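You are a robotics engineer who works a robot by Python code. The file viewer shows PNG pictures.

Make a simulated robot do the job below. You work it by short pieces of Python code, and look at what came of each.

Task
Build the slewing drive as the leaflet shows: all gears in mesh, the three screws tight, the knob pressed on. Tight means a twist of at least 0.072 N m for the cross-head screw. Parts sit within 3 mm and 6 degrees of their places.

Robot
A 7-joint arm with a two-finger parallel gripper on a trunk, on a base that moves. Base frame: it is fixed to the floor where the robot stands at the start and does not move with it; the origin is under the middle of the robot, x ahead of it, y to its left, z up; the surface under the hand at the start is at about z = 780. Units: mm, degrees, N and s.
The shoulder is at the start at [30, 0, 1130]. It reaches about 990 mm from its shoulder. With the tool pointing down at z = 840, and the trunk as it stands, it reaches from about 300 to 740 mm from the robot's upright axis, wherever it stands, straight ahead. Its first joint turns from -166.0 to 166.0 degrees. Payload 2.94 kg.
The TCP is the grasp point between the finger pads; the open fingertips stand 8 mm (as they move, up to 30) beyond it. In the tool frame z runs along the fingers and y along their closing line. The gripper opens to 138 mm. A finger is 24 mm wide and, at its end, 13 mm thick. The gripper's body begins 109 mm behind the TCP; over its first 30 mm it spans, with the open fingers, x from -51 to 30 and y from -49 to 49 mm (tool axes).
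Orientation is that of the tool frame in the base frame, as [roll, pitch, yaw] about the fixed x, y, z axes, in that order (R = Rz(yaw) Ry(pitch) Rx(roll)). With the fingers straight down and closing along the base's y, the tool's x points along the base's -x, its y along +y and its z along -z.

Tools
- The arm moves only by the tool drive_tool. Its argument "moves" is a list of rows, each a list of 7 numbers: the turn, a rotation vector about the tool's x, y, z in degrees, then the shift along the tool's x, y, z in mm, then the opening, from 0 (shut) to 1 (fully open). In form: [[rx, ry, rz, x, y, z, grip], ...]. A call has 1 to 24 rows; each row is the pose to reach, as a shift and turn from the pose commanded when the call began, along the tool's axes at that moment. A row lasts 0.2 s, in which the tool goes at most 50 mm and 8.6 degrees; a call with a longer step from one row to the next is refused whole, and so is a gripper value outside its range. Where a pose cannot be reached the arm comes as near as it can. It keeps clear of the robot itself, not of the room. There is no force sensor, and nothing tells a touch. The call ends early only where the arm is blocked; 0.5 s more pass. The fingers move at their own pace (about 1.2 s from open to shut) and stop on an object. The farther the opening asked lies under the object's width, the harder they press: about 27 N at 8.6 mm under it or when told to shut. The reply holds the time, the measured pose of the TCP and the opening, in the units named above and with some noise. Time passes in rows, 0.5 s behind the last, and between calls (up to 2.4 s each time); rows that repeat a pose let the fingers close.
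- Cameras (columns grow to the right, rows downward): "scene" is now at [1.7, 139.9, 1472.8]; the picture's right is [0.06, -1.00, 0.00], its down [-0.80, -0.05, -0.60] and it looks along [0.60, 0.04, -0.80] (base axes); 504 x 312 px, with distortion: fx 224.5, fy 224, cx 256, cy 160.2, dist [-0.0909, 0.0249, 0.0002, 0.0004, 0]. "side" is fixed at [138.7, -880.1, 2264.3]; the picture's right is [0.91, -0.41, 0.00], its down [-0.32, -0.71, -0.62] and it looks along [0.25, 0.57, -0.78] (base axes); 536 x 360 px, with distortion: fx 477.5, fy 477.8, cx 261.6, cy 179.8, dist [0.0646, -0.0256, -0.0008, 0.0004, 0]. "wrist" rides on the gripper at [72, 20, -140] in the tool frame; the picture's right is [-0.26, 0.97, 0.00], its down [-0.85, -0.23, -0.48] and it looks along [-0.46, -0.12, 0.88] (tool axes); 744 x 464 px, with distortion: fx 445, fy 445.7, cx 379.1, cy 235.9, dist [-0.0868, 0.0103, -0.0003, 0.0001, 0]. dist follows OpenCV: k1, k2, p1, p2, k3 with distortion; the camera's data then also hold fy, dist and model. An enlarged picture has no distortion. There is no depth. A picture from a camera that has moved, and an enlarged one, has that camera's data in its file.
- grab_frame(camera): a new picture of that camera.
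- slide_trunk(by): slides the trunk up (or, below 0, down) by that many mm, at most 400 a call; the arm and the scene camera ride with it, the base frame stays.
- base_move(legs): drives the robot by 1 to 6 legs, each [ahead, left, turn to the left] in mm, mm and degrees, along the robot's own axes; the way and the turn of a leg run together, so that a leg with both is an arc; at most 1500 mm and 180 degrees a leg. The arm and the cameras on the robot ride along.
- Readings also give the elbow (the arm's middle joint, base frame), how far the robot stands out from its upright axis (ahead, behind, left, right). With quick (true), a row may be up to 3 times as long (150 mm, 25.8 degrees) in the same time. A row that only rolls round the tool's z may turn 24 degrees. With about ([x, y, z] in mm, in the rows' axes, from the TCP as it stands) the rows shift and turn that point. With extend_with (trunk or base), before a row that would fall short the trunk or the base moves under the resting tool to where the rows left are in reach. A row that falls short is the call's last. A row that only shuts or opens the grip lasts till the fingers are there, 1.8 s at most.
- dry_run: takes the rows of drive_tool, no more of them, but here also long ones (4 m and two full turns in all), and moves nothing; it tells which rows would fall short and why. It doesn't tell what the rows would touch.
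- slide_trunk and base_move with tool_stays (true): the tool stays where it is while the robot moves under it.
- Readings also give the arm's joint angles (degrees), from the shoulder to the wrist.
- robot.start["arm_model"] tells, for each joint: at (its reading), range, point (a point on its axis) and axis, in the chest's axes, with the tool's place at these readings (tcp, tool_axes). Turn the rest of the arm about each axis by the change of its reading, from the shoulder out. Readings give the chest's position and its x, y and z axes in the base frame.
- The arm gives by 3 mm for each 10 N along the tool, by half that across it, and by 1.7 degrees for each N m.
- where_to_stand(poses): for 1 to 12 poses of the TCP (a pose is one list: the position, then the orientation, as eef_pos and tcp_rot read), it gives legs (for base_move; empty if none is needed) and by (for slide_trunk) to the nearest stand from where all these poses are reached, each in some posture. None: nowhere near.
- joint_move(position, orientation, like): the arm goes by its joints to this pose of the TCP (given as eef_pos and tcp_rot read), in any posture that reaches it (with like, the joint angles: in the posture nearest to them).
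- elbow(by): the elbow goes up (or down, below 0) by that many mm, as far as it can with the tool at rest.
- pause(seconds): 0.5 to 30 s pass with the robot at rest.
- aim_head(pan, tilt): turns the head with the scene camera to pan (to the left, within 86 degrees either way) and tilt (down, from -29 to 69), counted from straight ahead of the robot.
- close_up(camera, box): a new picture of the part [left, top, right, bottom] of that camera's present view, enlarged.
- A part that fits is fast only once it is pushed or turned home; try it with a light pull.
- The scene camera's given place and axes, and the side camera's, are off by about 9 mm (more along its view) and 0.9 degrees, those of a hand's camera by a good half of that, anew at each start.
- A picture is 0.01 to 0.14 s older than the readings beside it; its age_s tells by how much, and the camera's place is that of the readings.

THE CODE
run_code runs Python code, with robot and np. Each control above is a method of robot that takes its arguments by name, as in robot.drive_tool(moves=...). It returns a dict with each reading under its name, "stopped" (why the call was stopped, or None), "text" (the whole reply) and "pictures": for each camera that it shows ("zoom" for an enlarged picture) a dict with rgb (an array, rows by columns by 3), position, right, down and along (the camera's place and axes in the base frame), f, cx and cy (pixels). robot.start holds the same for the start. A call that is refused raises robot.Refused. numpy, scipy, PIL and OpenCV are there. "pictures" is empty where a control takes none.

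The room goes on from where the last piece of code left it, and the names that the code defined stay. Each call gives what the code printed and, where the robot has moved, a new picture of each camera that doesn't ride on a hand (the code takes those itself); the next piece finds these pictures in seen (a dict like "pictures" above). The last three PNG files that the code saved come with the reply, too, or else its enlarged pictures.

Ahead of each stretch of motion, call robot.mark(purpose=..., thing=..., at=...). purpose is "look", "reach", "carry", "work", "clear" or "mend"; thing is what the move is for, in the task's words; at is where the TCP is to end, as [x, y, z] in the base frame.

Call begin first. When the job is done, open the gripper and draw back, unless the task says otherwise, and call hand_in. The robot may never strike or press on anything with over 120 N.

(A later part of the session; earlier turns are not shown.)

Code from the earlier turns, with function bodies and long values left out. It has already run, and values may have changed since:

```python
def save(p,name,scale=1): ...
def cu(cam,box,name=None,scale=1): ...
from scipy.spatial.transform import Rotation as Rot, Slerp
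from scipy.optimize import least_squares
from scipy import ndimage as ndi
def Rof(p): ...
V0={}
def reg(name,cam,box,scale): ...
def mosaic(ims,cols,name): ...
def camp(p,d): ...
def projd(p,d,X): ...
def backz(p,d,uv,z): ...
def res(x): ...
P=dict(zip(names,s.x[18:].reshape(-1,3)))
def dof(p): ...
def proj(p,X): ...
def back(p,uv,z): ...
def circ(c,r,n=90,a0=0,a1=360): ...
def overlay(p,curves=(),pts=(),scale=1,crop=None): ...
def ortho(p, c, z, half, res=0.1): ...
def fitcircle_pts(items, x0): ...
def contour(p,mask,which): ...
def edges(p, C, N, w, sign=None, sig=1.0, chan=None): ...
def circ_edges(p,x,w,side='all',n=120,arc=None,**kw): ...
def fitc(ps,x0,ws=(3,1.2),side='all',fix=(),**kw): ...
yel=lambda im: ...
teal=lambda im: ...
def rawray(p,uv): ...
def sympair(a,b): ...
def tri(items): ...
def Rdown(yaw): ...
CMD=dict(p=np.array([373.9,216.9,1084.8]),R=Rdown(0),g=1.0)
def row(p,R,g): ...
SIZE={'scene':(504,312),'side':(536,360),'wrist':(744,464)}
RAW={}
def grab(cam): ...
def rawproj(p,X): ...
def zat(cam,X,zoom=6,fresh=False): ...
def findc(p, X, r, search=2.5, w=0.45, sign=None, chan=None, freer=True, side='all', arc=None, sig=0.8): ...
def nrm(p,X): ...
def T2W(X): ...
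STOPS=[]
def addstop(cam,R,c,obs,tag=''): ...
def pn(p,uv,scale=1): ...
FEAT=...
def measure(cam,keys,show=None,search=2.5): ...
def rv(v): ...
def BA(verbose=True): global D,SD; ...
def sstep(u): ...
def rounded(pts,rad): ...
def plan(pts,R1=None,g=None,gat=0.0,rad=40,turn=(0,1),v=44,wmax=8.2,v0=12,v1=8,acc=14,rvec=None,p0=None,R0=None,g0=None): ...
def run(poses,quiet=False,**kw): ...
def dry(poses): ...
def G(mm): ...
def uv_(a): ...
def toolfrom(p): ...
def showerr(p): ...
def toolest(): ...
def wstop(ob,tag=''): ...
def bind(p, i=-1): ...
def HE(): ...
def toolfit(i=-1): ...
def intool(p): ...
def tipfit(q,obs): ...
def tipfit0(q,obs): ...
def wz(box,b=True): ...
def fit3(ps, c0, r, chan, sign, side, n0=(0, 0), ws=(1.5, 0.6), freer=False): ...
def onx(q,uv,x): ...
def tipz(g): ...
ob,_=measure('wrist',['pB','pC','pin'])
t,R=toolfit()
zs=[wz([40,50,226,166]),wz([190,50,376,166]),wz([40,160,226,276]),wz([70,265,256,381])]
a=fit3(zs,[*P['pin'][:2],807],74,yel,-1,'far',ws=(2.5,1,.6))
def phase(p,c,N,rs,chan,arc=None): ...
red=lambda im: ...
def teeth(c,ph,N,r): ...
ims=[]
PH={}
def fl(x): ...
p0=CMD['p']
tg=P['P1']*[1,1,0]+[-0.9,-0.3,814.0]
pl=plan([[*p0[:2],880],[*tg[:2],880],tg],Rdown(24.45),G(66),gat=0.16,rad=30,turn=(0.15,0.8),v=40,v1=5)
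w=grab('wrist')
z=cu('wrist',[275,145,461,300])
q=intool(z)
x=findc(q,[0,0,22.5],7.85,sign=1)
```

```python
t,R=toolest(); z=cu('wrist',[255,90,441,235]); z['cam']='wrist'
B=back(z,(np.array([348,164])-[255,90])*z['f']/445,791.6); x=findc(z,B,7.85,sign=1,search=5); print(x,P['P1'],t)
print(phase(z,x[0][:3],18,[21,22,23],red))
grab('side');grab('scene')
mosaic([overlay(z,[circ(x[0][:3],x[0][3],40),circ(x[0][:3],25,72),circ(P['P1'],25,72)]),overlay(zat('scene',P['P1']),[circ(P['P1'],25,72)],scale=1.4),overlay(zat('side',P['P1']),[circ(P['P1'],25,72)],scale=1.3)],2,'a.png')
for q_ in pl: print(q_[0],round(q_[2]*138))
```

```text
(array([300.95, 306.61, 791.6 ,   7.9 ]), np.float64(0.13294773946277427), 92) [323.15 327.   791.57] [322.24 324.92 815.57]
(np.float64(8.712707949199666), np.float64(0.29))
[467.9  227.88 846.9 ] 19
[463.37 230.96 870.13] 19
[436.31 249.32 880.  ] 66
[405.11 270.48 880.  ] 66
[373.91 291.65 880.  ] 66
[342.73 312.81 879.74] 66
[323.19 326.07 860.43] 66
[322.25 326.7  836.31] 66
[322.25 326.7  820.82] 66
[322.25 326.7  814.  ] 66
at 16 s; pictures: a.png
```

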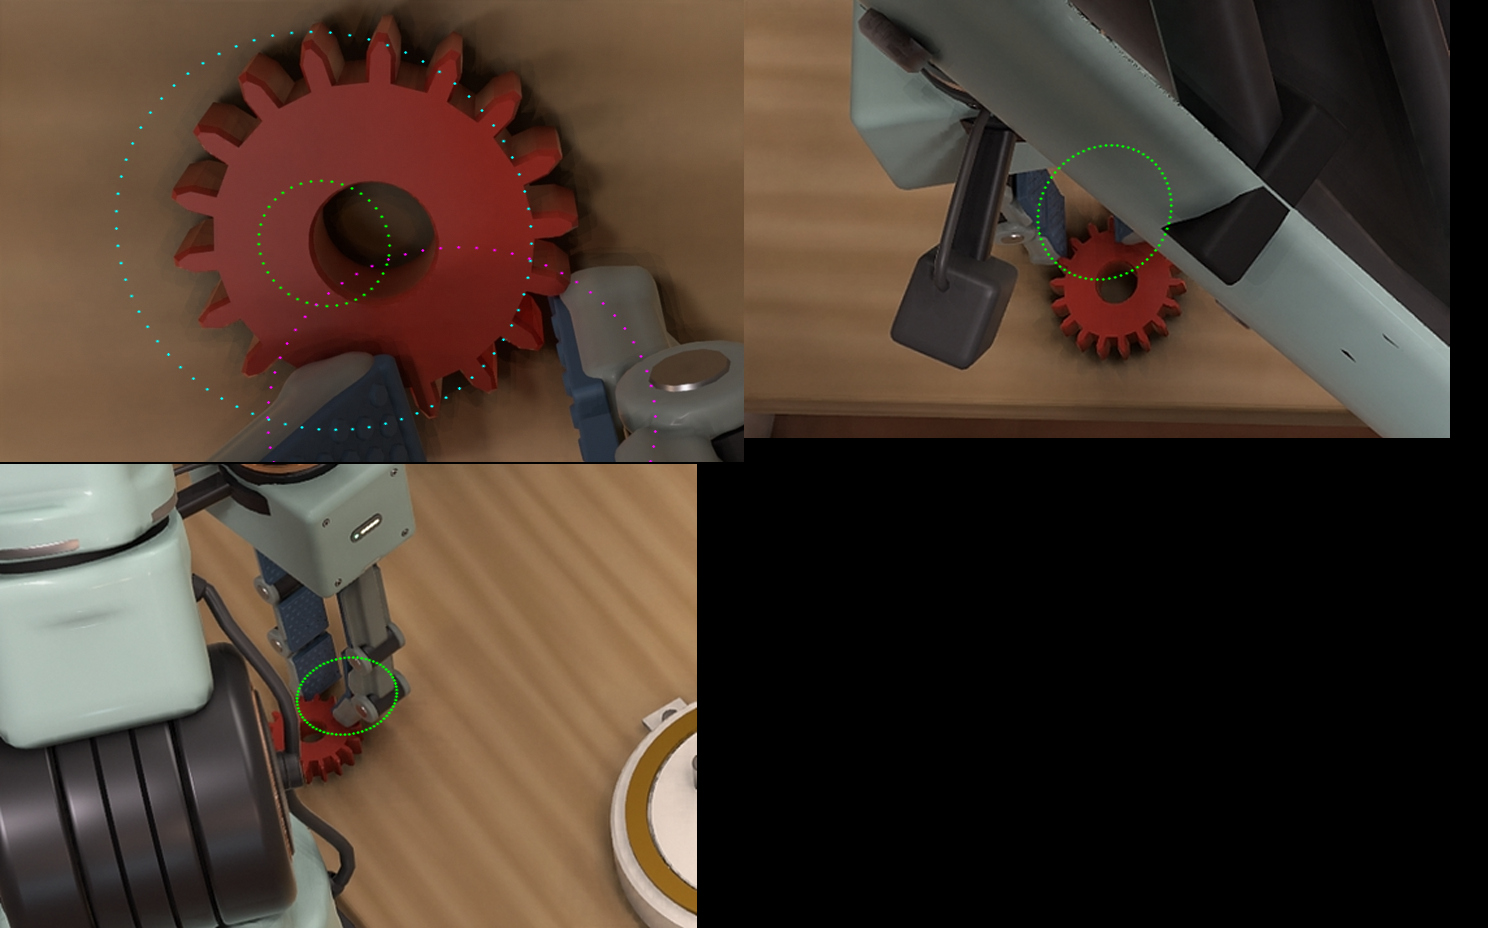

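```python
B=back(z,(374,242),791.6); x=findc(z,B,7.85,sign=1,search=1); print(x); c=x[0][:3]
ph=phase(z,c,18,[21,22,23],red,arc=[(130,290)]); print(ph)
yaw=ph[0]+20*round((24-ph[0])/20); print(yaw)
p0=CMD['p']; tg=c*[1,1,0]+[-0.5,0,813.5]
robot.mark(purpose='mend',thing='planet gear 1',at=fl(tg))
pl=plan([[*p0[:2],836],[*tg[:2],836],tg],Rdown(yaw),G(68),gat=0.12,rad=10,turn=(0.25,0.7),v=12,v0=10,v1=4); print(len(pl))
r=run(pl)
w=grab('wrist'); showerr(w); z=cu('wrist',[275,145,461,300]); z['cam']='wrist'
q=intool(z); x=findc(q,[0,0,22],7.85,sign=1); print(x)
mosaic([w,overlay(q,[circ(x[0][:3],x[0][3],40),circ(x[0][:3],25,72)])],2,'a.png')
```

```text
(array([299.96, 312.51, 791.6 ,   7.86]), np.float64(0.017781330416982932), 114)
(np.float64(5.018857500144866), np.float64(0.64))
25.018857500144865
6
t 17.7 rows 6 cmd [299.46 312.51 813.5 ] err [-0.66 -0.41  0.6 ] [-0.31 -0.04 -0.02] grip 68.5 q [-70.3, 30.7, -14.8, 140.7, 37.9, 12.2, 8.0] chest z 1129.7 
pic-cmd [-2.69  0.35 -1.11] [-0.16  0.06 -0.02]
(array([-1.2 , -2.38, 22.  ,  7.87]), np.float64(0.09723683786358794), 94)
at 18 s; pictures: scene, side, a.png
```

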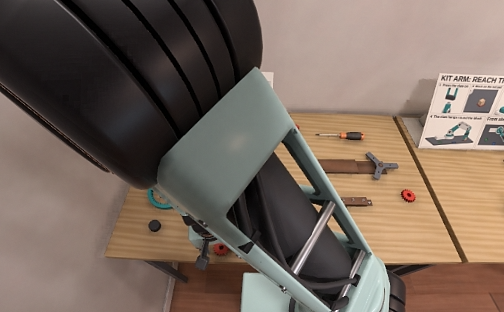

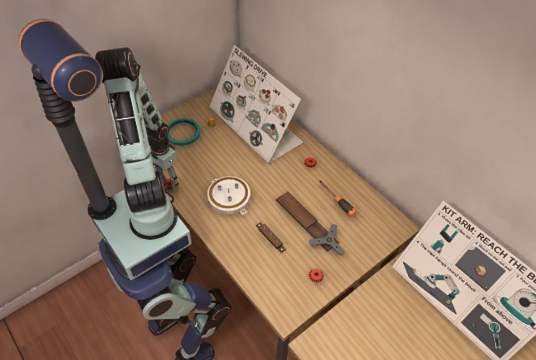

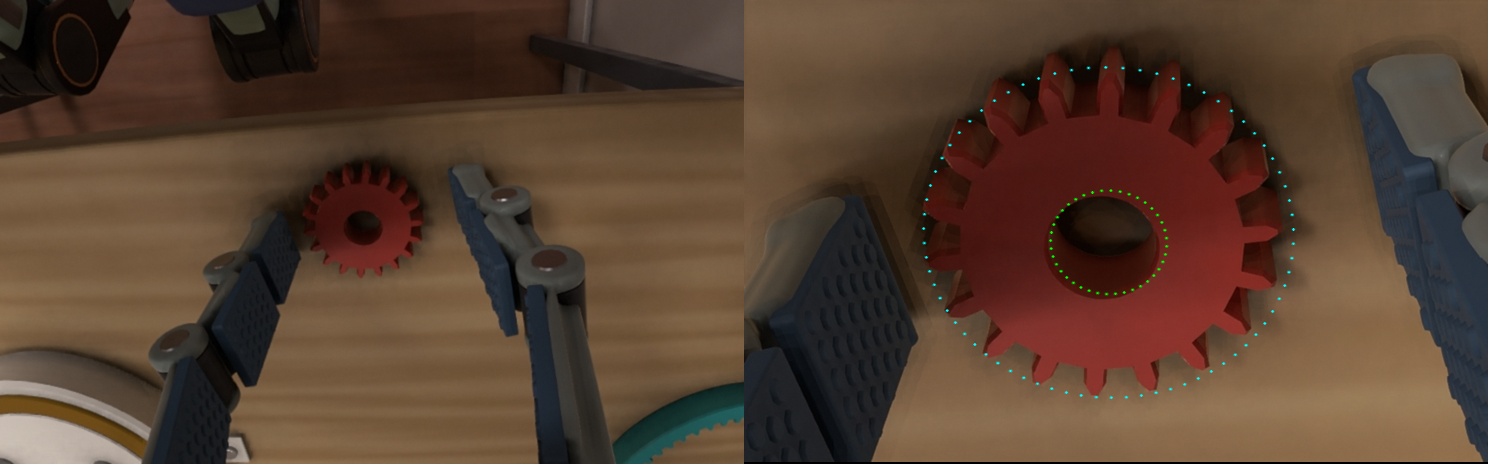

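```python
def fitgear(p,c0,N=18,rb=7.86,rr=19.375,rs=(21,22,23),chan=red,search=2.5,up=1,freez=True,ph=None,bore=True):
    c=np.array(c0,float)
    if search: c=findc(p,c,rb,sign=1,search=search)[0][:3]
    for it in range(3):
        ph_,q_=phase(p,c,N,rs,chan) if ph is None else (ph,1)
        an=np.array([ph_+360/N*(k+0.5)+d*18/N for k in range(N) for d in (-3,-1.5,0,1.5,3)]); U=np.array([uv_(a) for a in an])
        uv1,b1,ok1=edges(p,c+rr*U,U,0.7,sig=0.8); ok1&=b1>0.4*np.median(b1)
        U2=circ([0,0,0],1,90); uv2,b2,ok2=edges(p,c+rb*U2,U2,0.5,sig=0.8); ok2&=b2>0.4*np.median(b2)
        def f(x):
            zz=x[2] if freez else c0[2]
            B1=back(p,uv1[ok1],zz); B2=back(p,uv2[ok2],zz)
            return np.r_[np.hypot(*(B1[:,:2]-x[:2]).T)-rr,(np.hypot(*(B2[:,:2]-x[:2]).T)-x[3])*(1 if bore else 0),0.01*(x[3]-rb),0.001*(x[2]-c0[2])]
        s=least_squares(f,[*c,rb],loss='cauchy',f_scale=0.05); c=s.x[:3].copy()
    return c,ph_,(round(s.x[3],2),round(np.median(np.abs(s.fun)),3),q_)
print(fitgear(q,[-1.9,-3.2,22],search=1))
c,ph,_=fitgear(q,[-1.9,-3.2,22],search=1,freez=False); print(c,ph)
tg=CMD['p']+CMD['R'].apply([c[0],c[1],0]); R1=CMD['R']*Rot.from_euler('z',(ph+10)%20-10,degrees=True)
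robot.mark(purpose='reach',thing='planet gear 1',at=fl(tg))
r=run([(tg,R1,G(68)),(tg,R1,G(68)),(tg,R1,G(34))])
w=grab('wrist'); showerr(w); z=cu('wrist',[285,145,471,300]); z['cam']='wrist'
q=intool(z); c,ph,e=fitgear(q,[0,0,22]); print(c,ph,e)
mosaic([w,overlay(q,[circ(c,7.86,40),circ(c,19.375,72)],pts=teeth(c,ph,18,24))],2,'a.png')
```

```text
(array([-2.32, -3.71, 23.15]), np.float64(18.54917870334236), (np.float64(7.9), np.float64(0.017), np.float64(0.65)))
[-1.78 -3.52 22.  ] 18.53006498500321
t 19.0 rows 3 cmd [302.56 310.07 813.5 ] err [-0.86  0.93  0.  ] [-0.09 -0.04 -0.09] grip 49.1 q [-68.9, 30.6, -14.1, 140.9, 37.3, 11.8, 6.3] chest z 1129.7 
pic-cmd [-1.78 -0.81  0.55] [-0.18  0.08 -0.06]
[-0.61 -0.19 22.95] 19.989297110769826 (np.float64(7.9), np.float64(0.019), np.float64(0.64))
at 19 s; pictures: scene, side, a.png
```

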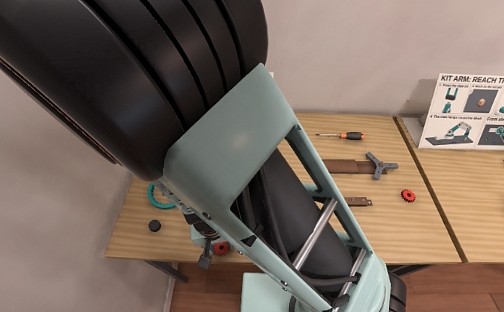

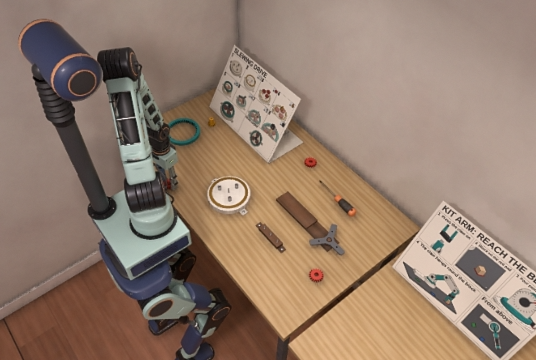

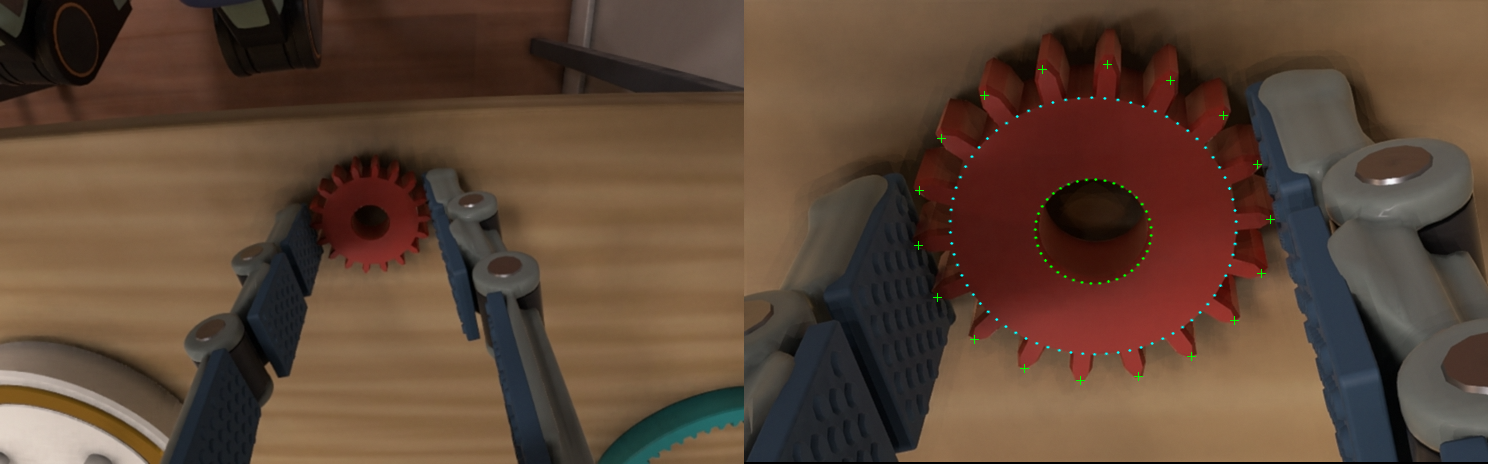

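```python
def az(k): d=P[k]-P['pin']; return np.degrees(np.arctan2(d[1],d[0]))
print([az(k) for k in ['pA','pB','pC']])
AZ0=np.mean([az('pA'),az('pB')-120,az('pC')+120]); print(AZ0)
GT=np.array([-0.4,-0.1,22.5])
R1=Rdown(AZ0-20); pre=P['pB']-R1.apply(GT); pre[2]=865; pre-=np.array([0.8,-0.3,0])
p0=CMD['p']
robot.mark(purpose='carry',thing='planet gear 1',at=fl(pre))
pl=plan([[*p0[:2],890],[*pre[:2],890],pre],R1,rad=35,turn=(0.2,0.8),v=38,v1=4,acc=10); print(len(pl))
r=run(pl)
def look_gear(keys):
    global q,z,w
    w=grab('wrist'); ob,_=measure('wrist',keys); wstop(ob,'gear'); BA(); t,R=toolfit()
    print('off',t-CMD['p'],np.degrees((R*CMD['R'].inv()).as_rotvec()))
    z=cu('wrist',[285,145,471,300]); z['cam']='wrist'; q=intool(z); c,ph,e=fitgear(q,GT,search=1.5); print('in hand',c,ph,e)
    return t,R,c,ph
t,R,c,ph=look_gear(['pC','pin','pA'])
print('gear - post',t+R.apply(c)-P['pB'])
mosaic([w,overlay(bind(z),[circ(P['pB'],6,40)])],2,'a.png')
```

```text
[np.float64(14.235168888829769), np.float64(134.2024188589062), np.float64(-105.76241271829994)]
14.225058343145347
12
t 21.8 rows 12 cmd [465.67 191.25 865.  ] err [ 0.03 -0.55  0.6 ] [ 0.29 -0.13 -0.02] grip 49.1 q [-49.8, 25.5, -35.7, 138.6, 37.4, 24.7, 0.6] chest z 1129.6 
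wrist pC [-1.73  1.88] 6.05 0.184 100 REJECT
wrist pin [ 0.17 -0.29] 1.67 0.013 120 
wrist pA [ 0.23 -0.32] 6.04 0.036 111 
D [ 4.22 -5.18  0.21  0.19 -0.2  -0.34] sd [0.27 0.34 0.52 0.06 0.06 0.06] cost 31.9 132 tip [12.17  7.85] pin [493.08 163.88 829.34] posts z 824.4184793036391 last e [-0.07 -0.36  0.23  0.05 -0.01 -0.01]
off [-0.5  -0.72 -0.53] [ 0.2  -0.09 -0.02]
in hand [-0.7  -0.22 23.2 ] 0.11172974254600472 (np.float64(7.93), np.float64(0.019), np.float64(0.63))
gear - post [-1.04 -0.46 16.87]
at 22 s; pictures: scene, side, a.png
```

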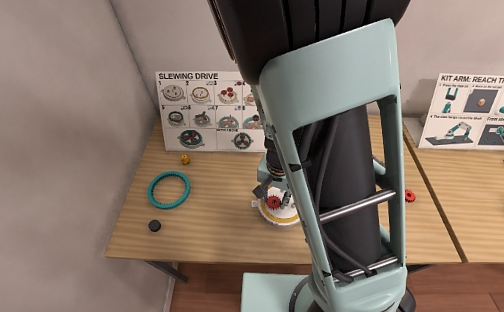

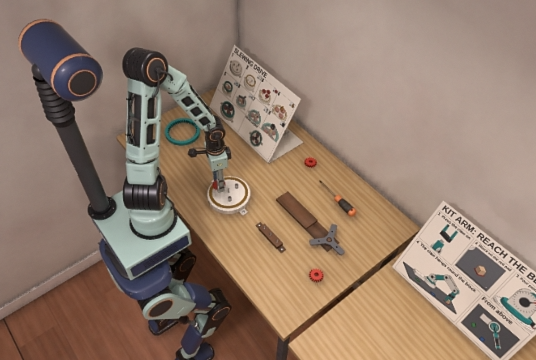

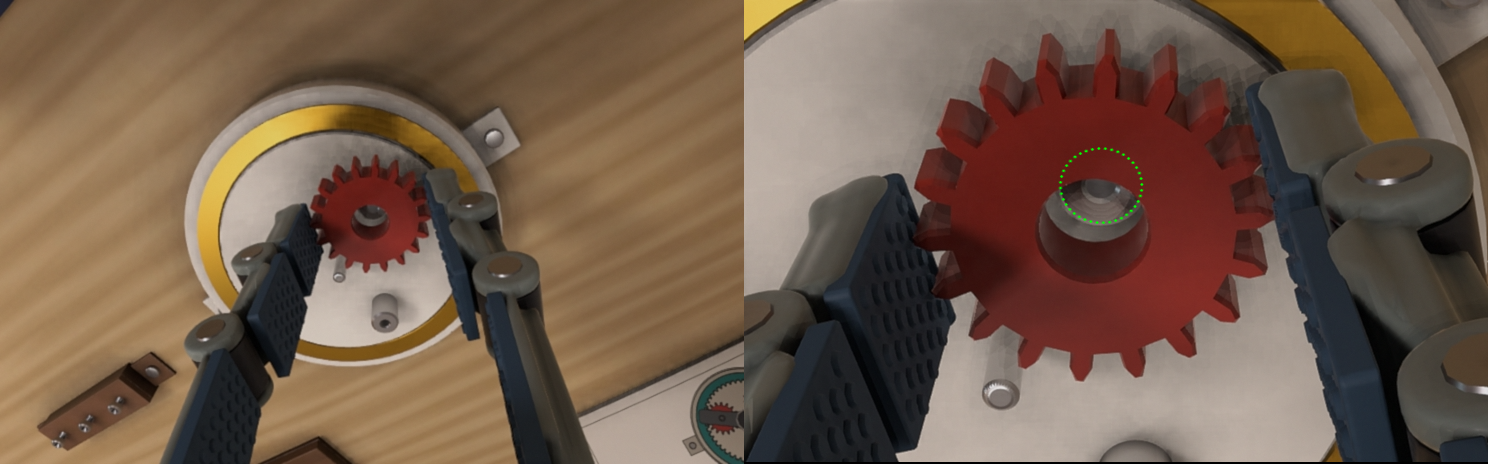

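```python
p0=CMD['p']; a=p0+[1.3,0.5,-3]; tg=np.array([a[0],a[1],842.3])
robot.mark(purpose='carry',thing='planet gear 1',at=fl(tg))
r=run([(a,CMD['R'],CMD['g'])]+plan([tg],p0=a,v=7,v0=6,v1=3))
t,R,c,ph=look_gear(['pin','pA']); print('gear - post',t+R.apply(c)-P['pB'])
mosaic([w,overlay(bind(z),[circ(P['pB'],6,40)])],2,'a.png')
```

```text
t 23.2 rows 5 cmd [466.97 191.75 842.3 ] err [ 0.83 -0.65  0.7 ] [ 0.29 -0.13 -0.02] grip 49.1 q [-44.8, 28.8, -30.3, 138.2, 42.1, 21.4, -3.8] chest z 1129.6 
wrist pin [ 0.52 -2.04] 1.69 0.014 120 
wrist pA [ 0.66 -1.94] 6.02 0.018 112 
D [ 4.21 -5.25  0.18  0.18 -0.2  -0.35] sd [0.27 0.34 0.51 0.06 0.06 0.06] cost 34.2 136 tip [12.18  7.89] pin [493.1  163.77 829.43] posts z 824.5041932759066 last e [ 0.42 -0.62  0.07  0.02  0.02  0.02]
off [-0.01 -0.88  0.71] [ 0.29 -0.09 -0.03]
in hand [-0.65 -0.23 23.21] 0.04449488017082887 (np.float64(7.92), np.float64(0.024), np.float64(0.66))
gear - post [ 0.68  0.03 -4.69]
at 23 s; pictures: scene, side, a.png
```

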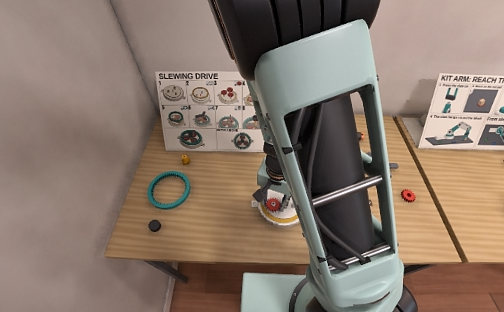

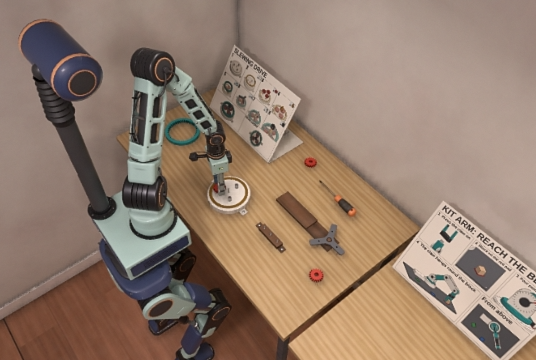

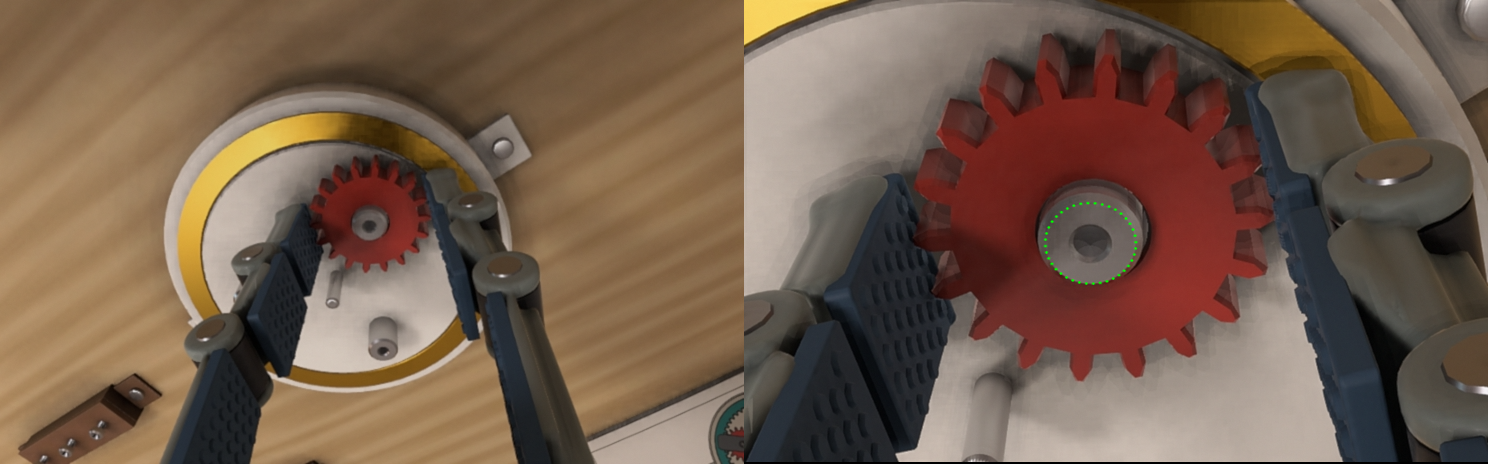

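```python
robot.mark(purpose='clear',thing='planet gear 1',at=fl(CMD['p']))
r=run([(CMD['p'],CMD['R'],G(59))])
w=grab('wrist'); ob,_=measure('wrist',['pB','pin','pA']); wstop(ob,'rel'); BA()
z=wz([285,145,471,300]); c,ph,e=fitgear(z,[*P['pB'][:2],819],search=0,bore=False); print(c-P['pB'],c[2],ph,e); PHB=ph
p0=CMD['p']; tg=np.array([638.3,-267.7,813.5]); R1=Rdown(4.4)
robot.mark(purpose='reach',thing='planet gear 2',at=fl(tg))
pl=plan([[*p0[:2],895],[*tg[:2],895],tg],R1,G(70),gat=0.15,rad=40,turn=(0.15,0.8),v=44,v1=3,acc=11); print(len(pl))
r=run(pl)
w=grab('wrist'); showerr(w); z=cu('wrist',[275,145,461,300]); z['cam']='wrist'
q=intool(z); c,ph,e=fitgear(q,[0,0,22.5],search=4); print(c,ph,e)
mosaic([w,overlay(q,[circ(c,7.86,40),circ(c,19.375,72)],pts=teeth(c,ph,18,24))],2,'a.png')
```

```text
t 23.8 rows 1 cmd [466.97 191.75 842.3 ] err [ 0.83 -0.55  0.5 ] [ 0.19 -0.12 -0.02] grip 58.9 q [-45.0, 28.9, -30.4, 138.2, 42.0, 21.5, -3.6] chest z 1129.5 
wrist pB [ 0.31 -1.73] 6.02 0.008 120 
wrist pin [ 0.5 -1.9] 1.68 0.014 120 
wrist pA [ 0.66 -1.81] 6.03 0.016 112 
D [ 4.21 -5.3   0.17  0.18 -0.2  -0.35] sd [0.27 0.33 0.51 0.06 0.06 0.06] cost 35.6 142 tip [12.19  7.92] pin [493.12 163.69 829.5 ] posts z 824.5708165711917 last e [ 0.32 -0.49  0.07  0.03  0.02  0.01]
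[ 0.63  0.02 -4.86] 819.7041672679935 14.16358776858159 (np.float64(7.86), np.float64(0.003), np.float64(0.66))
18
t 27.9 rows 18 cmd [ 638.3 -267.7  813.5] err [ 0.1  0.  -0.9] [-0.11  0.09 -0.1 ] grip 69.9 q [25.4, 53.9, -30.6, 92.5, 36.2, 43.9, -64.1] chest z 1129.1 
pic-cmd [-1.42 -1.83 -1.27] [-0.11 -0.   -0.05]
[-1.92  0.4  21.95] 19.802367067371826 (np.float64(7.89), np.float64(0.014), np.float64(0.64))
at 28 s; pictures: scene, side, a.png
```

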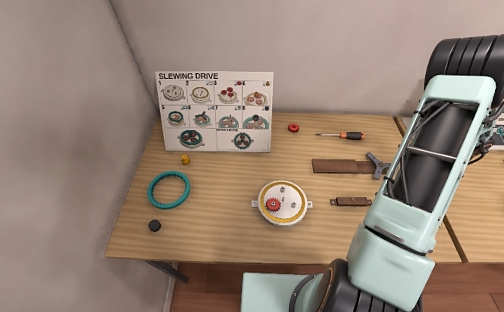

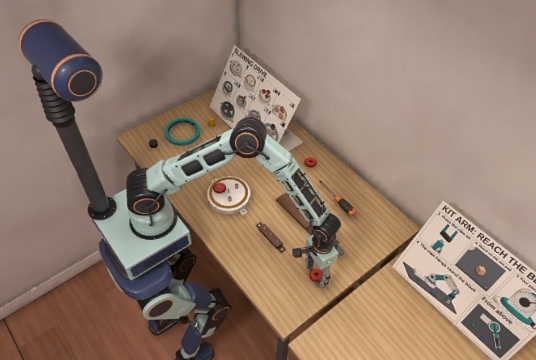

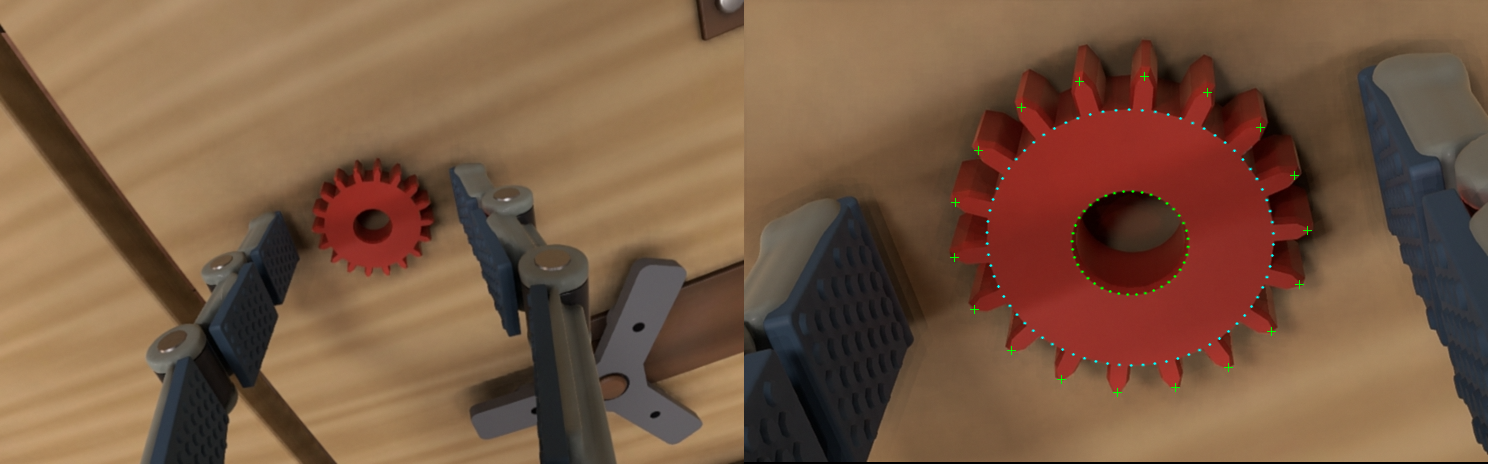

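```python
FEAT['P2']=FEAT['P3']=(7.87,1)
ob,_=measure('wrist',['P2','c1','c3'],search=3); wstop(ob,'P2'); BA()
robot.mark(purpose='reach',thing='planet gear 2',at=fl(CMD['p']))
r=run([(CMD['p'],CMD['R'],G(34))])
z=cu('wrist',[285,145,471,300]); z['cam']='wrist'; q=intool(z); GT,ph,e=fitgear(q,[c[0],0,22],search=1.5); print(GT,ph,e)
assert 47<r['grip_width']<51
R1=Rdown(AZ0+40); pre=P['pC']-R1.apply(GT); pre[2]=P['pC'][2]+17+GT[2]
p0=CMD['p']
robot.mark(purpose='carry',thing='planet gear 2',at=fl(pre))
pl=plan([[*p0[:2],892],[*pre[:2],892],pre],R1,rad=35,turn=(0.12,0.85),v=42,v1=4,acc=10); print(len(pl))
r=run(pl)
t,R,c,ph=look_gear(['pB','pin','pA'])
print('gear - post',t+R.apply(c)-P['pC'])
mosaic([w,overlay(bind(z),[circ(P['pC'],6,40)])],2,'a.png')
```

```text
wrist P2 [-1.22 -0.86] 7.83 0.012 120 
wrist c1 [-1.94 -2.  ] 2.82 0.006 120 
wrist c3 [-2.34 -1.33] 2.83 0.02 104 
D [ 4.1  -5.21  0.04  0.2  -0.17 -0.34] sd [0.24 0.32 0.51 0.06 0.05 0.05] cost 37.2 148 tip [12.19  7.87] pin [493.05 163.72 829.5 ] posts z 824.5703651501353 last e [ 0.02  0.15 -0.31 -0.02  0.01  0.01]
t 28.6 rows 1 cmd [ 638.3 -267.7  813.5] err [ 0.8 -1.2  0.1] [-0.11  0.09 -0.1 ] grip 49.0 q [25.4, 53.9, -30.6, 92.4, 36.2, 43.9, -64.0] chest z 1129.1 
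[-0.79 -0.19 21.84] 19.655067367169185 (np.float64(7.89), np.float64(0.015), np.float64(0.65))
17
t 32.4 rows 17 cmd [482.26 127.12 863.43] err [-0.36 -0.82 -0.33] [0.06 0.08 0.07] grip 49.0 q [-23.9, 21.9, -20.2, 140.3, 21.6, 20.3, -57.0] chest z 1130.0 
wrist pB [1.92 0.88] 5.89 0.136 105 REJECT
wrist pin [ 0.44 -0.93] 1.94 0.043 102 
wrist pA [-0.03 -1.14] 5.98 0.033 112 
D [ 4.2  -5.31  0.08  0.17 -0.18 -0.34] sd [0.24 0.32 0.5  0.06 0.05 0.05] cost 43.4 152 tip [12.19  7.88] pin [493.09 163.79 829.48] posts z 824.4908999385879 last e [ 0.25 -0.11 -1.07 -0.06  0.02 -0.04]
off [-0.31 -1.03 -0.05] [0.02 0.   0.19]
in hand [-0.84 -0.18 22.06] 19.859440904874724 (np.float64(7.89), np.float64(0.024), np.float64(0.63))
gear - post [-0.36 -1.02 16.8 ]
at 32 s; pictures: scene, side, a.png
```

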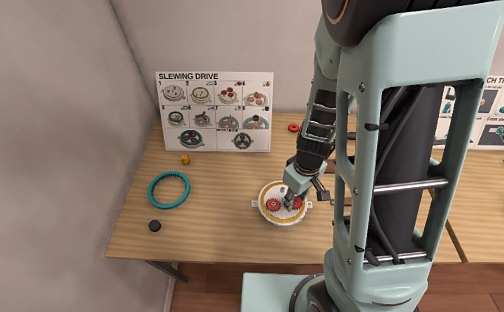

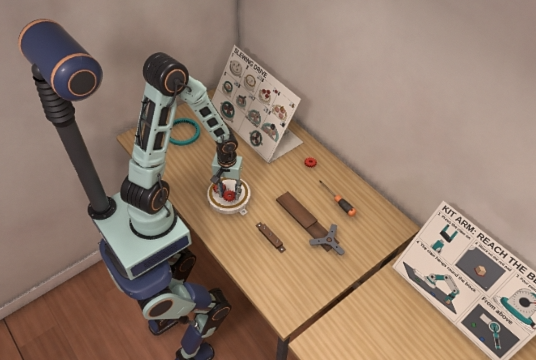

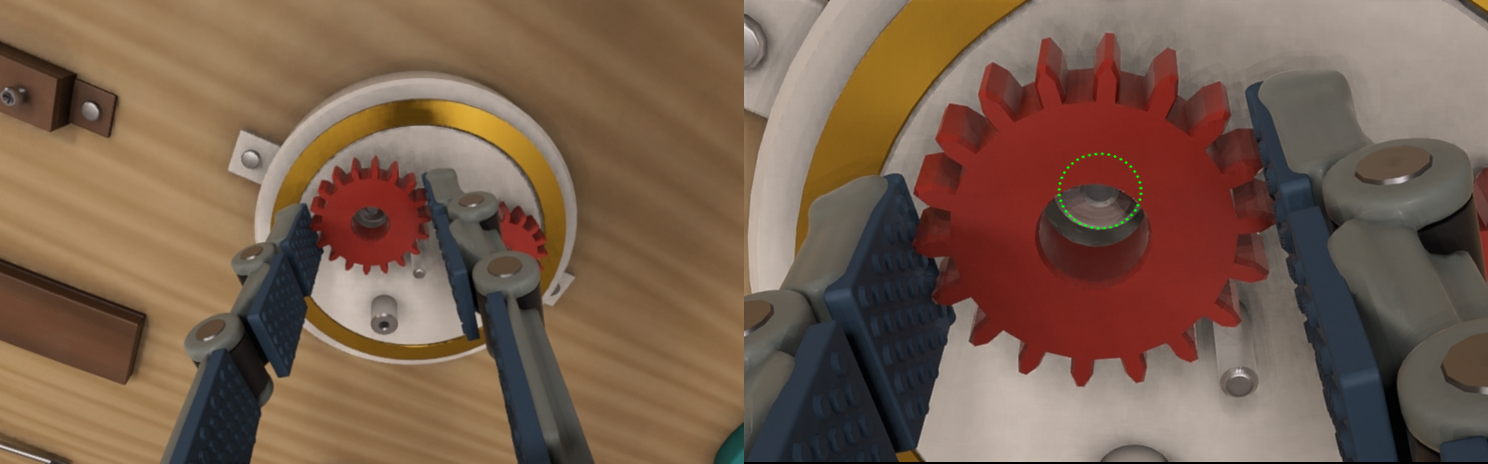

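```python
def measure(cam,keys,search=2.5,quiet=False):
    ob={}; pics={}; msg=[]
    for k in keys:
        uv=rawproj(RAW[cam] if cam in RAW else grab(cam),P[k])[0]
        if not(5<uv[0]<SIZE[cam][0]-5 and 5<uv[1]<SIZE[cam][1]-5): continue
        p=zat(cam,P[k],6); pics[k]=p; r_,sg=FEAT[k]
        try: x,e,n=findc(p,P[k],r_,sign=sg,search=search,w=0.45 if cam=='wrist' else 0.9)
        except Exception as ex: continue
        ok=e<0.075 and n>80 and abs(x[3]-r_)<(0.12 if cam=='wrist' else .4)
        msg.append(f"{k}{x[:2]-P[k][:2]}r{x[3]:.2f}e{e:.3f}" if ok else k+' no')
        if ok: ob[k]=(*nrm(p,x[:3]),(0.4 if k[0] not in 'br' else 1.5)/p['f'])
    if not quiet: print(' | '.join(msg))
    return ob,pics
FEAT['pin']=(1.68,None); FEAT['c1']=FEAT['c2']=FEAT['c3']=(2.83,1)
STOPS[-1]['obs'].pop('pin'); STOPS[-1]['obs'].update(measure('wrist',['bR','rL','s1'])[0]); BA(); t,R=toolfit(); d=t+R.apply(c)-P['pC']; print(d)
p0=CMD['p']; a=p0+[-d[0],-d[1],-3]; tg=np.array([a[0],a[1],p0[2]-(d[2]+4.9)-0.4])
robot.mark(purpose='carry',thing='planet gear 2',at=fl(tg))
r=run([(a,CMD['R'],CMD['g'])]+plan([tg],p0=a,v=7,v0=6,v1=3))
t,R,c,ph=look_gear(['pC','pin','pA']); print('gear - post',t+R.apply(c)-P['pC'])
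mosaic([w,overlay(bind(z),[circ(P['pC'],6,40)])],2,'a.png')
```

```text
bR no | rL no | s1[ 0.75 -0.18]r3.60e0.012
D [ 4.14 -5.21  0.11  0.2  -0.17 -0.33] sd [0.24 0.32 0.5  0.06 0.05 0.05] cost 38.5 152 tip [12.19  7.87] pin [493.11 163.68 829.4 ] posts z 824.4641718263359 last e [ 0.29  0.17 -0.29 -0.02  0.01  0.04]
[ 0.03 -0.56 16.23]
t 33.4 rows 4 cmd [482.24 127.68 841.89] err [ 0.26 -1.08 -0.49] [-0.   -0.    0.07] grip 49.0 q [-20.3, 25.6, -16.0, 140.4, 24.8, 16.2, -59.7] chest z 1130.0 
pC[ 0.34 -0.91]r5.97e0.009 | pin no | pA[ 0.3  -1.04]r5.98e0.016
D [ 4.16 -5.2   0.18  0.19 -0.17 -0.34] sd [0.24 0.31 0.5  0.05 0.05 0.05] cost 40.6 156 tip [12.18  7.86] pin [493.19 163.64 829.32] posts z 824.3887681442004 last e [ 0.63  0.17 -0.19 -0.02  0.05 -0.02]
off [-0.18 -0.47 -0.1 ] [-0.01 -0.05  0.13]
in hand [-0.85 -0.18 21.95] 19.857193709468945 (np.float64(7.91), np.float64(0.029), np.float64(0.64))
gear - post [-0.29  0.21 -4.58]
at 33 s; pictures: scene, side, a.png
```

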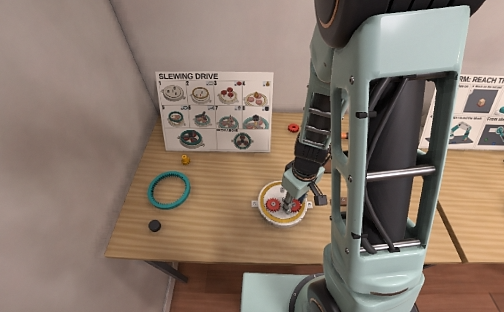

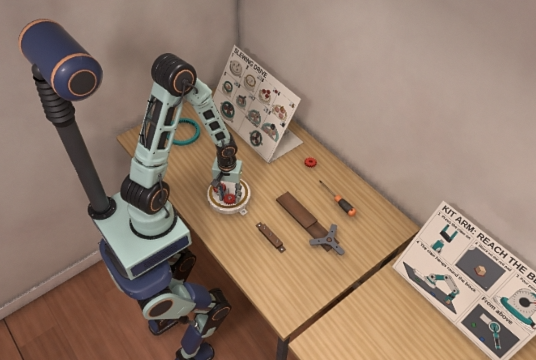

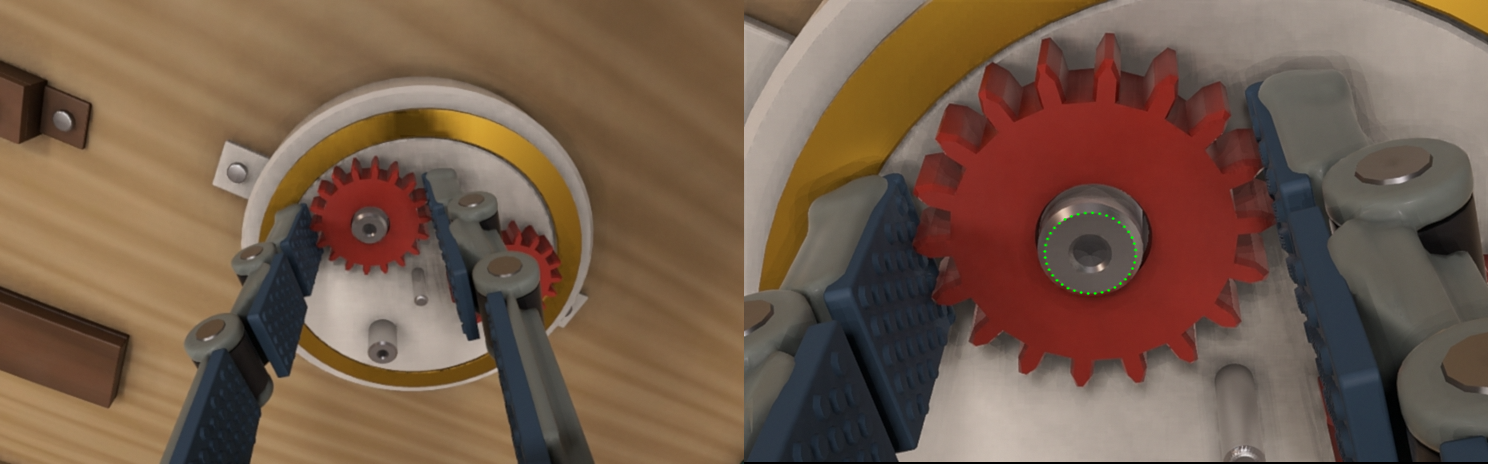

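```python
robot.mark(purpose='clear',thing='planet gear 2',at=fl(CMD['p']))
r=run([(CMD['p'],CMD['R'],G(56))])
p0=CMD['p']; tg=P['P3']*[1,1,0]+[0,0,814.0]; R1=Rdown(11.5); print(tg)
robot.mark(purpose='reach',thing='planet gear 3',at=fl(tg))
pl=plan([[*p0[:2],892],[*tg[:2],885],tg],R1,G(70),gat=0.15,rad=40,turn=(0.15,0.8),v=44,v1=3,acc=11); print(len(pl),dry(pl))
r=run(pl)
w=grab('wrist'); showerr(w); z=cu('wrist',[275,145,461,300]); z['cam']='wrist'
q=intool(z); c,ph,e=fitgear(q,[0,0,22.5],search=4); print(c,ph,e)
mosaic([w,overlay(q,[circ(c,7.86,40),circ(c,19.375,72)],pts=teeth(c,ph,18,24))],2,'a.png')
```

```text
t 34.1 rows 1 cmd [482.24 127.68 841.89] err [ 0.06  0.02 -0.69] [-0.   -0.    0.07] grip 56.0 q [-20.2, 25.6, -15.9, 140.4, 24.8, 16.2, -59.8] chest z 1129.9 
[858.28 186.25 814.  ]
15 every row is in reach
t 37.4 rows 15 cmd [858.28 186.25 814.  ] err [ 0.72  1.35 -0.6 ] [-0.02  0.1   0.  ] grip 69.7 q [-10.1, 75.0, -28.5, 42.9, 30.0, 67.2, -9.3] chest z 1129.2 
pic-cmd [-1.22 -0.81 -0.6 ] [-0.1   0.08  0.  ]
[-0.78  0.64 21.85] 19.98219302727006 (np.float64(7.89), np.float64(0.017), np.float64(0.64))
at 37 s; pictures: scene, side, a.png
```

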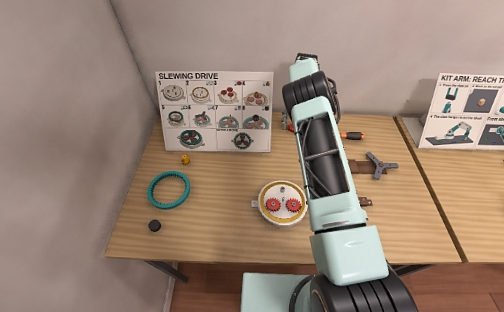

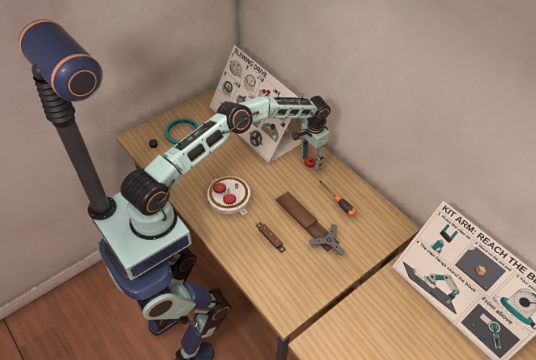

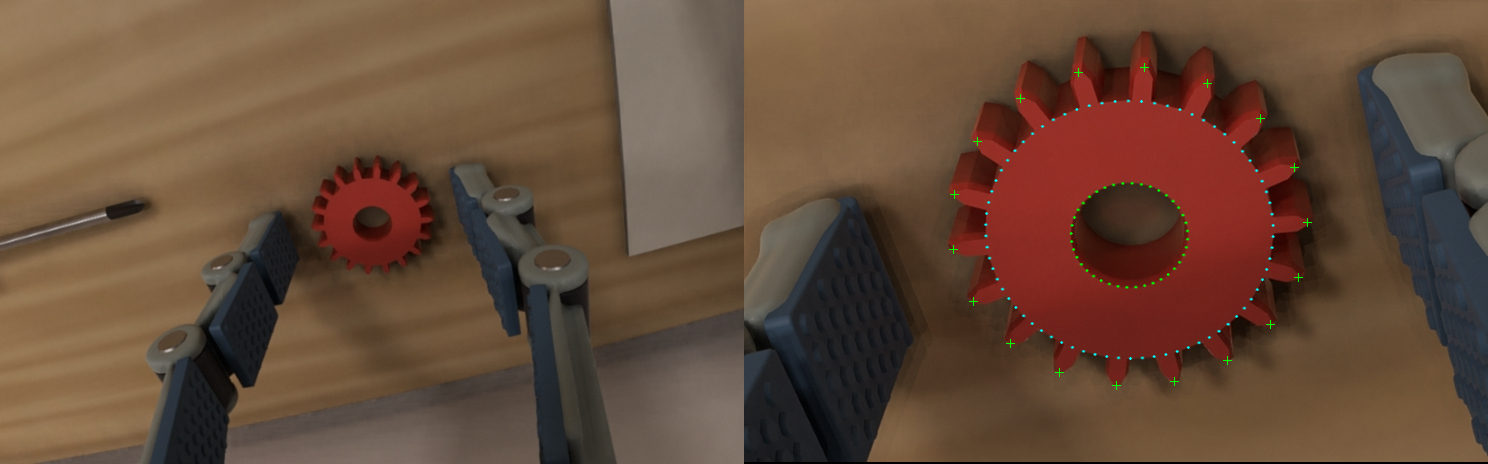

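```python
ob,_=measure('wrist',['P3']); wstop(ob,'P3'); BA(False); iP3=len(STOPS)-1
ZTIP=wz([60,175,184,252]); ZSH=wz([0,170,160,270])
robot.mark(purpose='reach',thing='planet gear 3',at=fl(CMD['p']))
r=run([(CMD['p'],CMD['R'],G(34))])
z=cu('wrist',[285,145,471,300]); z['cam']='wrist'; q=intool(z); GT,ph,e=fitgear(q,[c[0],0,22],search=1.5); print(GT,ph,e)
assert 47<r['grip_width']<51
R1=Rdown(AZ0); pre=P['pA']-R1.apply(GT); pre[2]=P['pA'][2]+17+GT[2]
p0=CMD['p']
robot.mark(purpose='carry',thing='planet gear 3',at=fl(pre))
pl=plan([[*p0[:2],885],[*pre[:2],892],pre],R1,rad=35,turn=(0.12,0.85),v=42,v1=4,acc=10); print(len(pl))
r=run(pl)
t,R,c,ph=look_gear(['pB','pin','pC'])
d=t+R.apply(c)-P['pA']; print('gear - post',d)
mosaic([w,overlay(bind(z),[circ(P['pA'],6,40)]),ZTIP],2,'a.png')
```

```text
P3[-0.67 -0.03]r7.90e0.013
t 38.2 rows 1 cmd [858.28 186.25 814.  ] err [ 0.72  1.45 -0.4 ] [-0. -0.  0.] grip 48.7 q [-10.1, 75.0, -28.5, 43.0, 30.0, 67.1, -9.3] chest z 1129.2 
[-0.64 -0.24 21.89] 19.75909168332184 (np.float64(7.89), np.float64(0.016), np.float64(0.64))
14
t 41.4 rows 14 cmd [528.89 172.99 863.29] err [ 0.61 -0.59  0.81] [-0.19 -0.05 -0.03] grip 48.7 q [-36.8, 29.3, -30.6, 129.3, 31.3, 28.5, -20.0] chest z 1130.0 
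pB[-0.38 -0.43]r5.96e0.008 | pin[-0.45 -0.24]r1.63e0.025 | pC[-0.4  -0.09]r5.97e0.008
D [ 4.01 -5.16  0.11  0.2  -0.14 -0.37] sd [0.22 0.31 0.5  0.05 0.05 0.05] cost 43.5 164 tip [12.18  7.84] pin [493.21 163.66 829.32] posts z 824.3861059398511 last e [ 0.09  0.14 -0.1  -0.01 -0.01  0.04]
off [ 0.54 -0.77  0.32] [-0.13 -0.03 -0.05]
in hand [-0.71 -0.26 22.15] 19.869195007678773 (np.float64(7.92), np.float64(0.023), np.float64(0.64))
gear - post [ 0.64 -0.82 17.07]
at 41 s; pictures: scene, side, a.png
```

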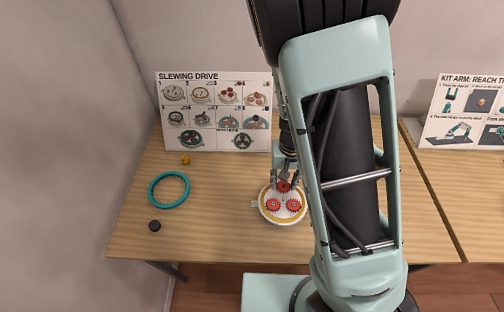

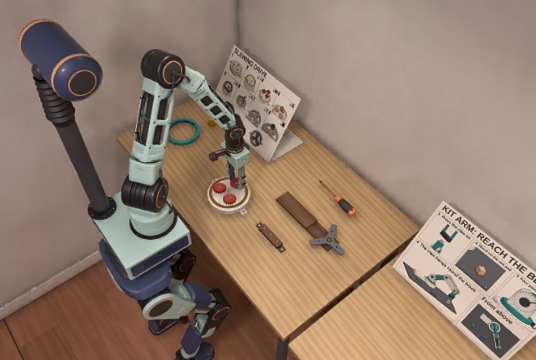

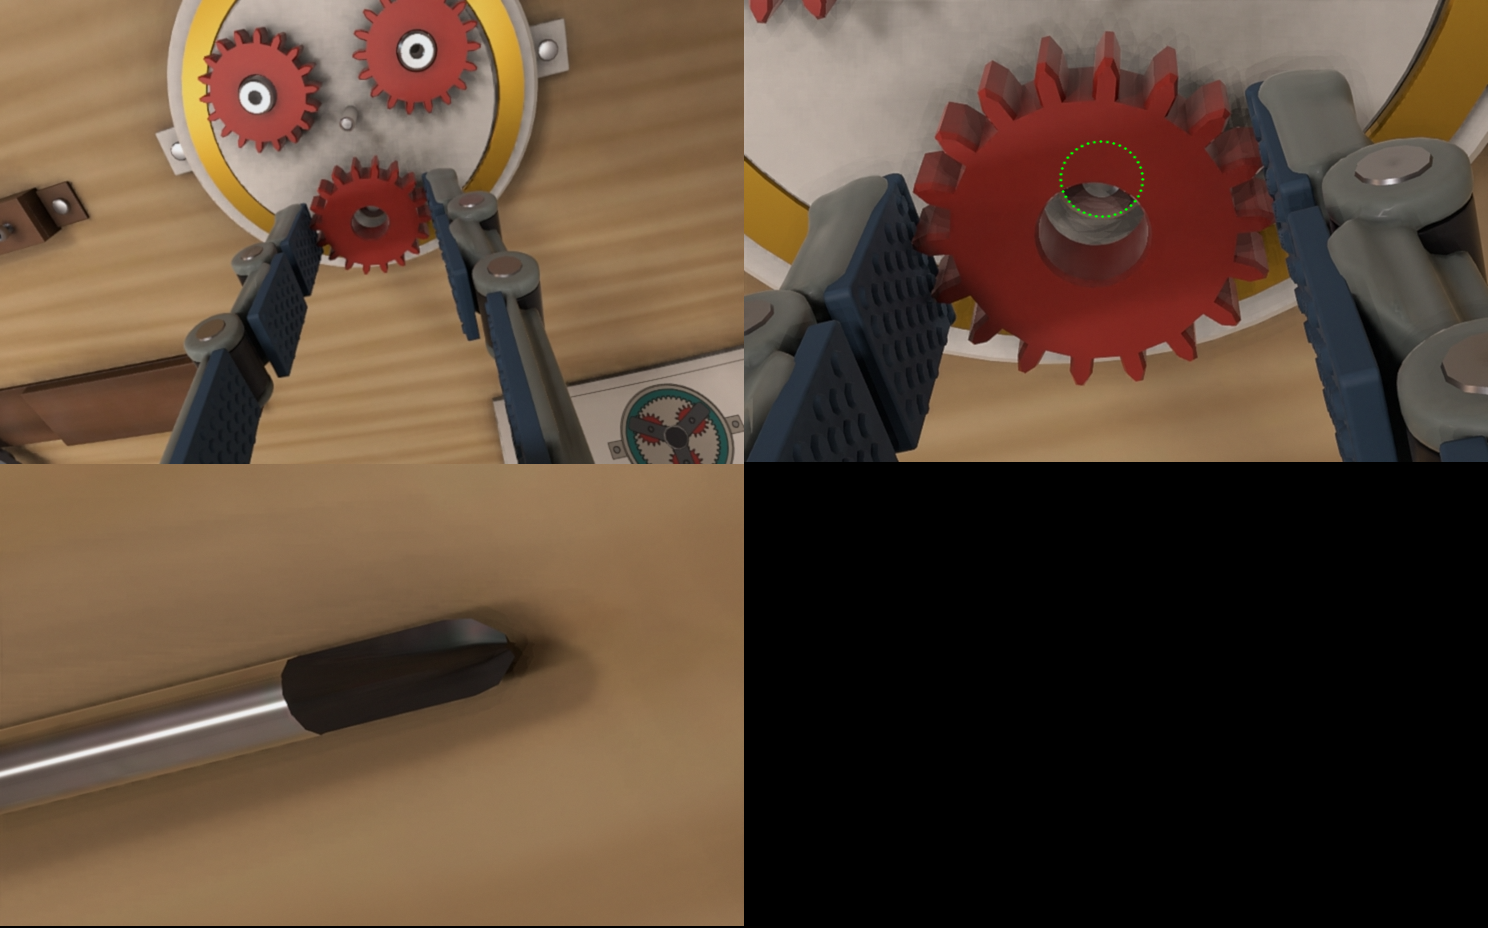

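```python
p0=CMD['p']; a=p0+[-d[0],-d[1],-3]; tg=np.array([a[0],a[1],p0[2]-(d[2]+4.9)-0.4])
robot.mark(purpose='carry',thing='planet gear 3',at=fl(tg))
r=run([(a,CMD['R'],CMD['g'])]+plan([tg],p0=a,v=7,v0=6,v1=3))
t,R,c,ph=look_gear(['pA','pB','pin','pC']); print('gear - post',t+R.apply(c)-P['pA'])
def planets():
    out={}
    for k in ['pA','pB','pC']:
        p=bind(zat('wrist',[*P[k][:2],819.5],2.7))
        try:
            c,ph,e=fitgear(p,[*P[k][:2],819.5],search=0,bore=False); out[k]=(c,ph); print(k,c-P[k],'phase-AZ0',round((ph-AZ0+10)%20-10,2),e)
        except Exception as ex: print(k,ex)
    return out
planets()
grab('scene'); grab('side'); ims=[]
org=lambda im:im[...,0]+0.3*im[...,1]-1.8*im[...,2]
print(P['sun'])
for p in [V0['w5'],zat('scene',P['sun']),zat('side',P['sun'])]:
    x=findc(p,P['sun'],3.2,sign=1,w=.8)[0]; c=[x[0],x[1],792]; ph=phase(p,c,12,[13.5,14.5,15.5],org); print(x,ph)
    im=overlay(p,[circ(x[:3],9,40),circ([*x[:2],792],9,40)],pts=teeth(c,ph[0],12,16.5),scale=2); u,v=(proj(p,[*x[:2],800])*2).astype(int); ims.append(im[max(0,v-240):v+240,max(0,u-240):u+240])
mosaic([w[ 'rgb'][:,130:610]]+ims,2,'a.png')
```

```text
t 42.7 rows 5 cmd [528.25 173.82 840.92] err [ 0.05 -1.12  1.28] [-0.27 -0.17 -0.03] grip 48.7 q [-34.0, 32.2, -27.0, 129.5, 34.2, 25.1, -22.3] chest z 1130.1 
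pA[ 0.53 -1.09]r5.98e0.007 | pB[ 0.53 -1.15]r5.99e0.007 | pin[ 0.58 -1.12]r1.65e0.019 | pC[ 0.54 -1.12]r5.99e0.007
D [ 4.03 -5.16  0.11  0.2  -0.14 -0.37] sd [0.22 0.3  0.5  0.05 0.05 0.05] cost 46.6 172 tip [12.18  7.84] pin [493.23 163.61 829.32] posts z 824.401035661448 last e [ 0.61 -0.22  0.1  -0.    0.02  0.04]
off [ 0.31 -0.85  0.87] [-0.16 -0.19 -0.06]
in hand [-0.66 -0.23 21.99] 19.810620745094944 (np.float64(7.93), np.float64(0.04), np.float64(0.65))
gear - post [-0.25 -0.04 -4.6 ]
pA [-0.36 -0.04 -4.42] phase-AZ0 0.14 (np.float64(7.86), np.float64(0.004), np.float64(0.66))
pB [ 0.33  0.21 -4.59] phase-AZ0 -0.27 (np.float64(7.86), np.float64(0.0), np.float64(0.68))
pC [-0.4  -0.23 -4.84] phase-AZ0 -0.59 (np.float64(7.86), np.float64(0.0), np.float64(0.65))
[569.91 555.71 813.84]
[569.61 556.15 813.84   3.3 ] (np.float64(14.842699152836138), np.float64(0.47))
[570.16 555.71 813.84   3.39] (np.float64(14.686279778413121), np.float64(0.44))
[570.77 554.43 813.84   3.42] (np.float64(13.542085747813216), np.float64(0.17))
at 43 s; pictures: scene, side, a.png
```

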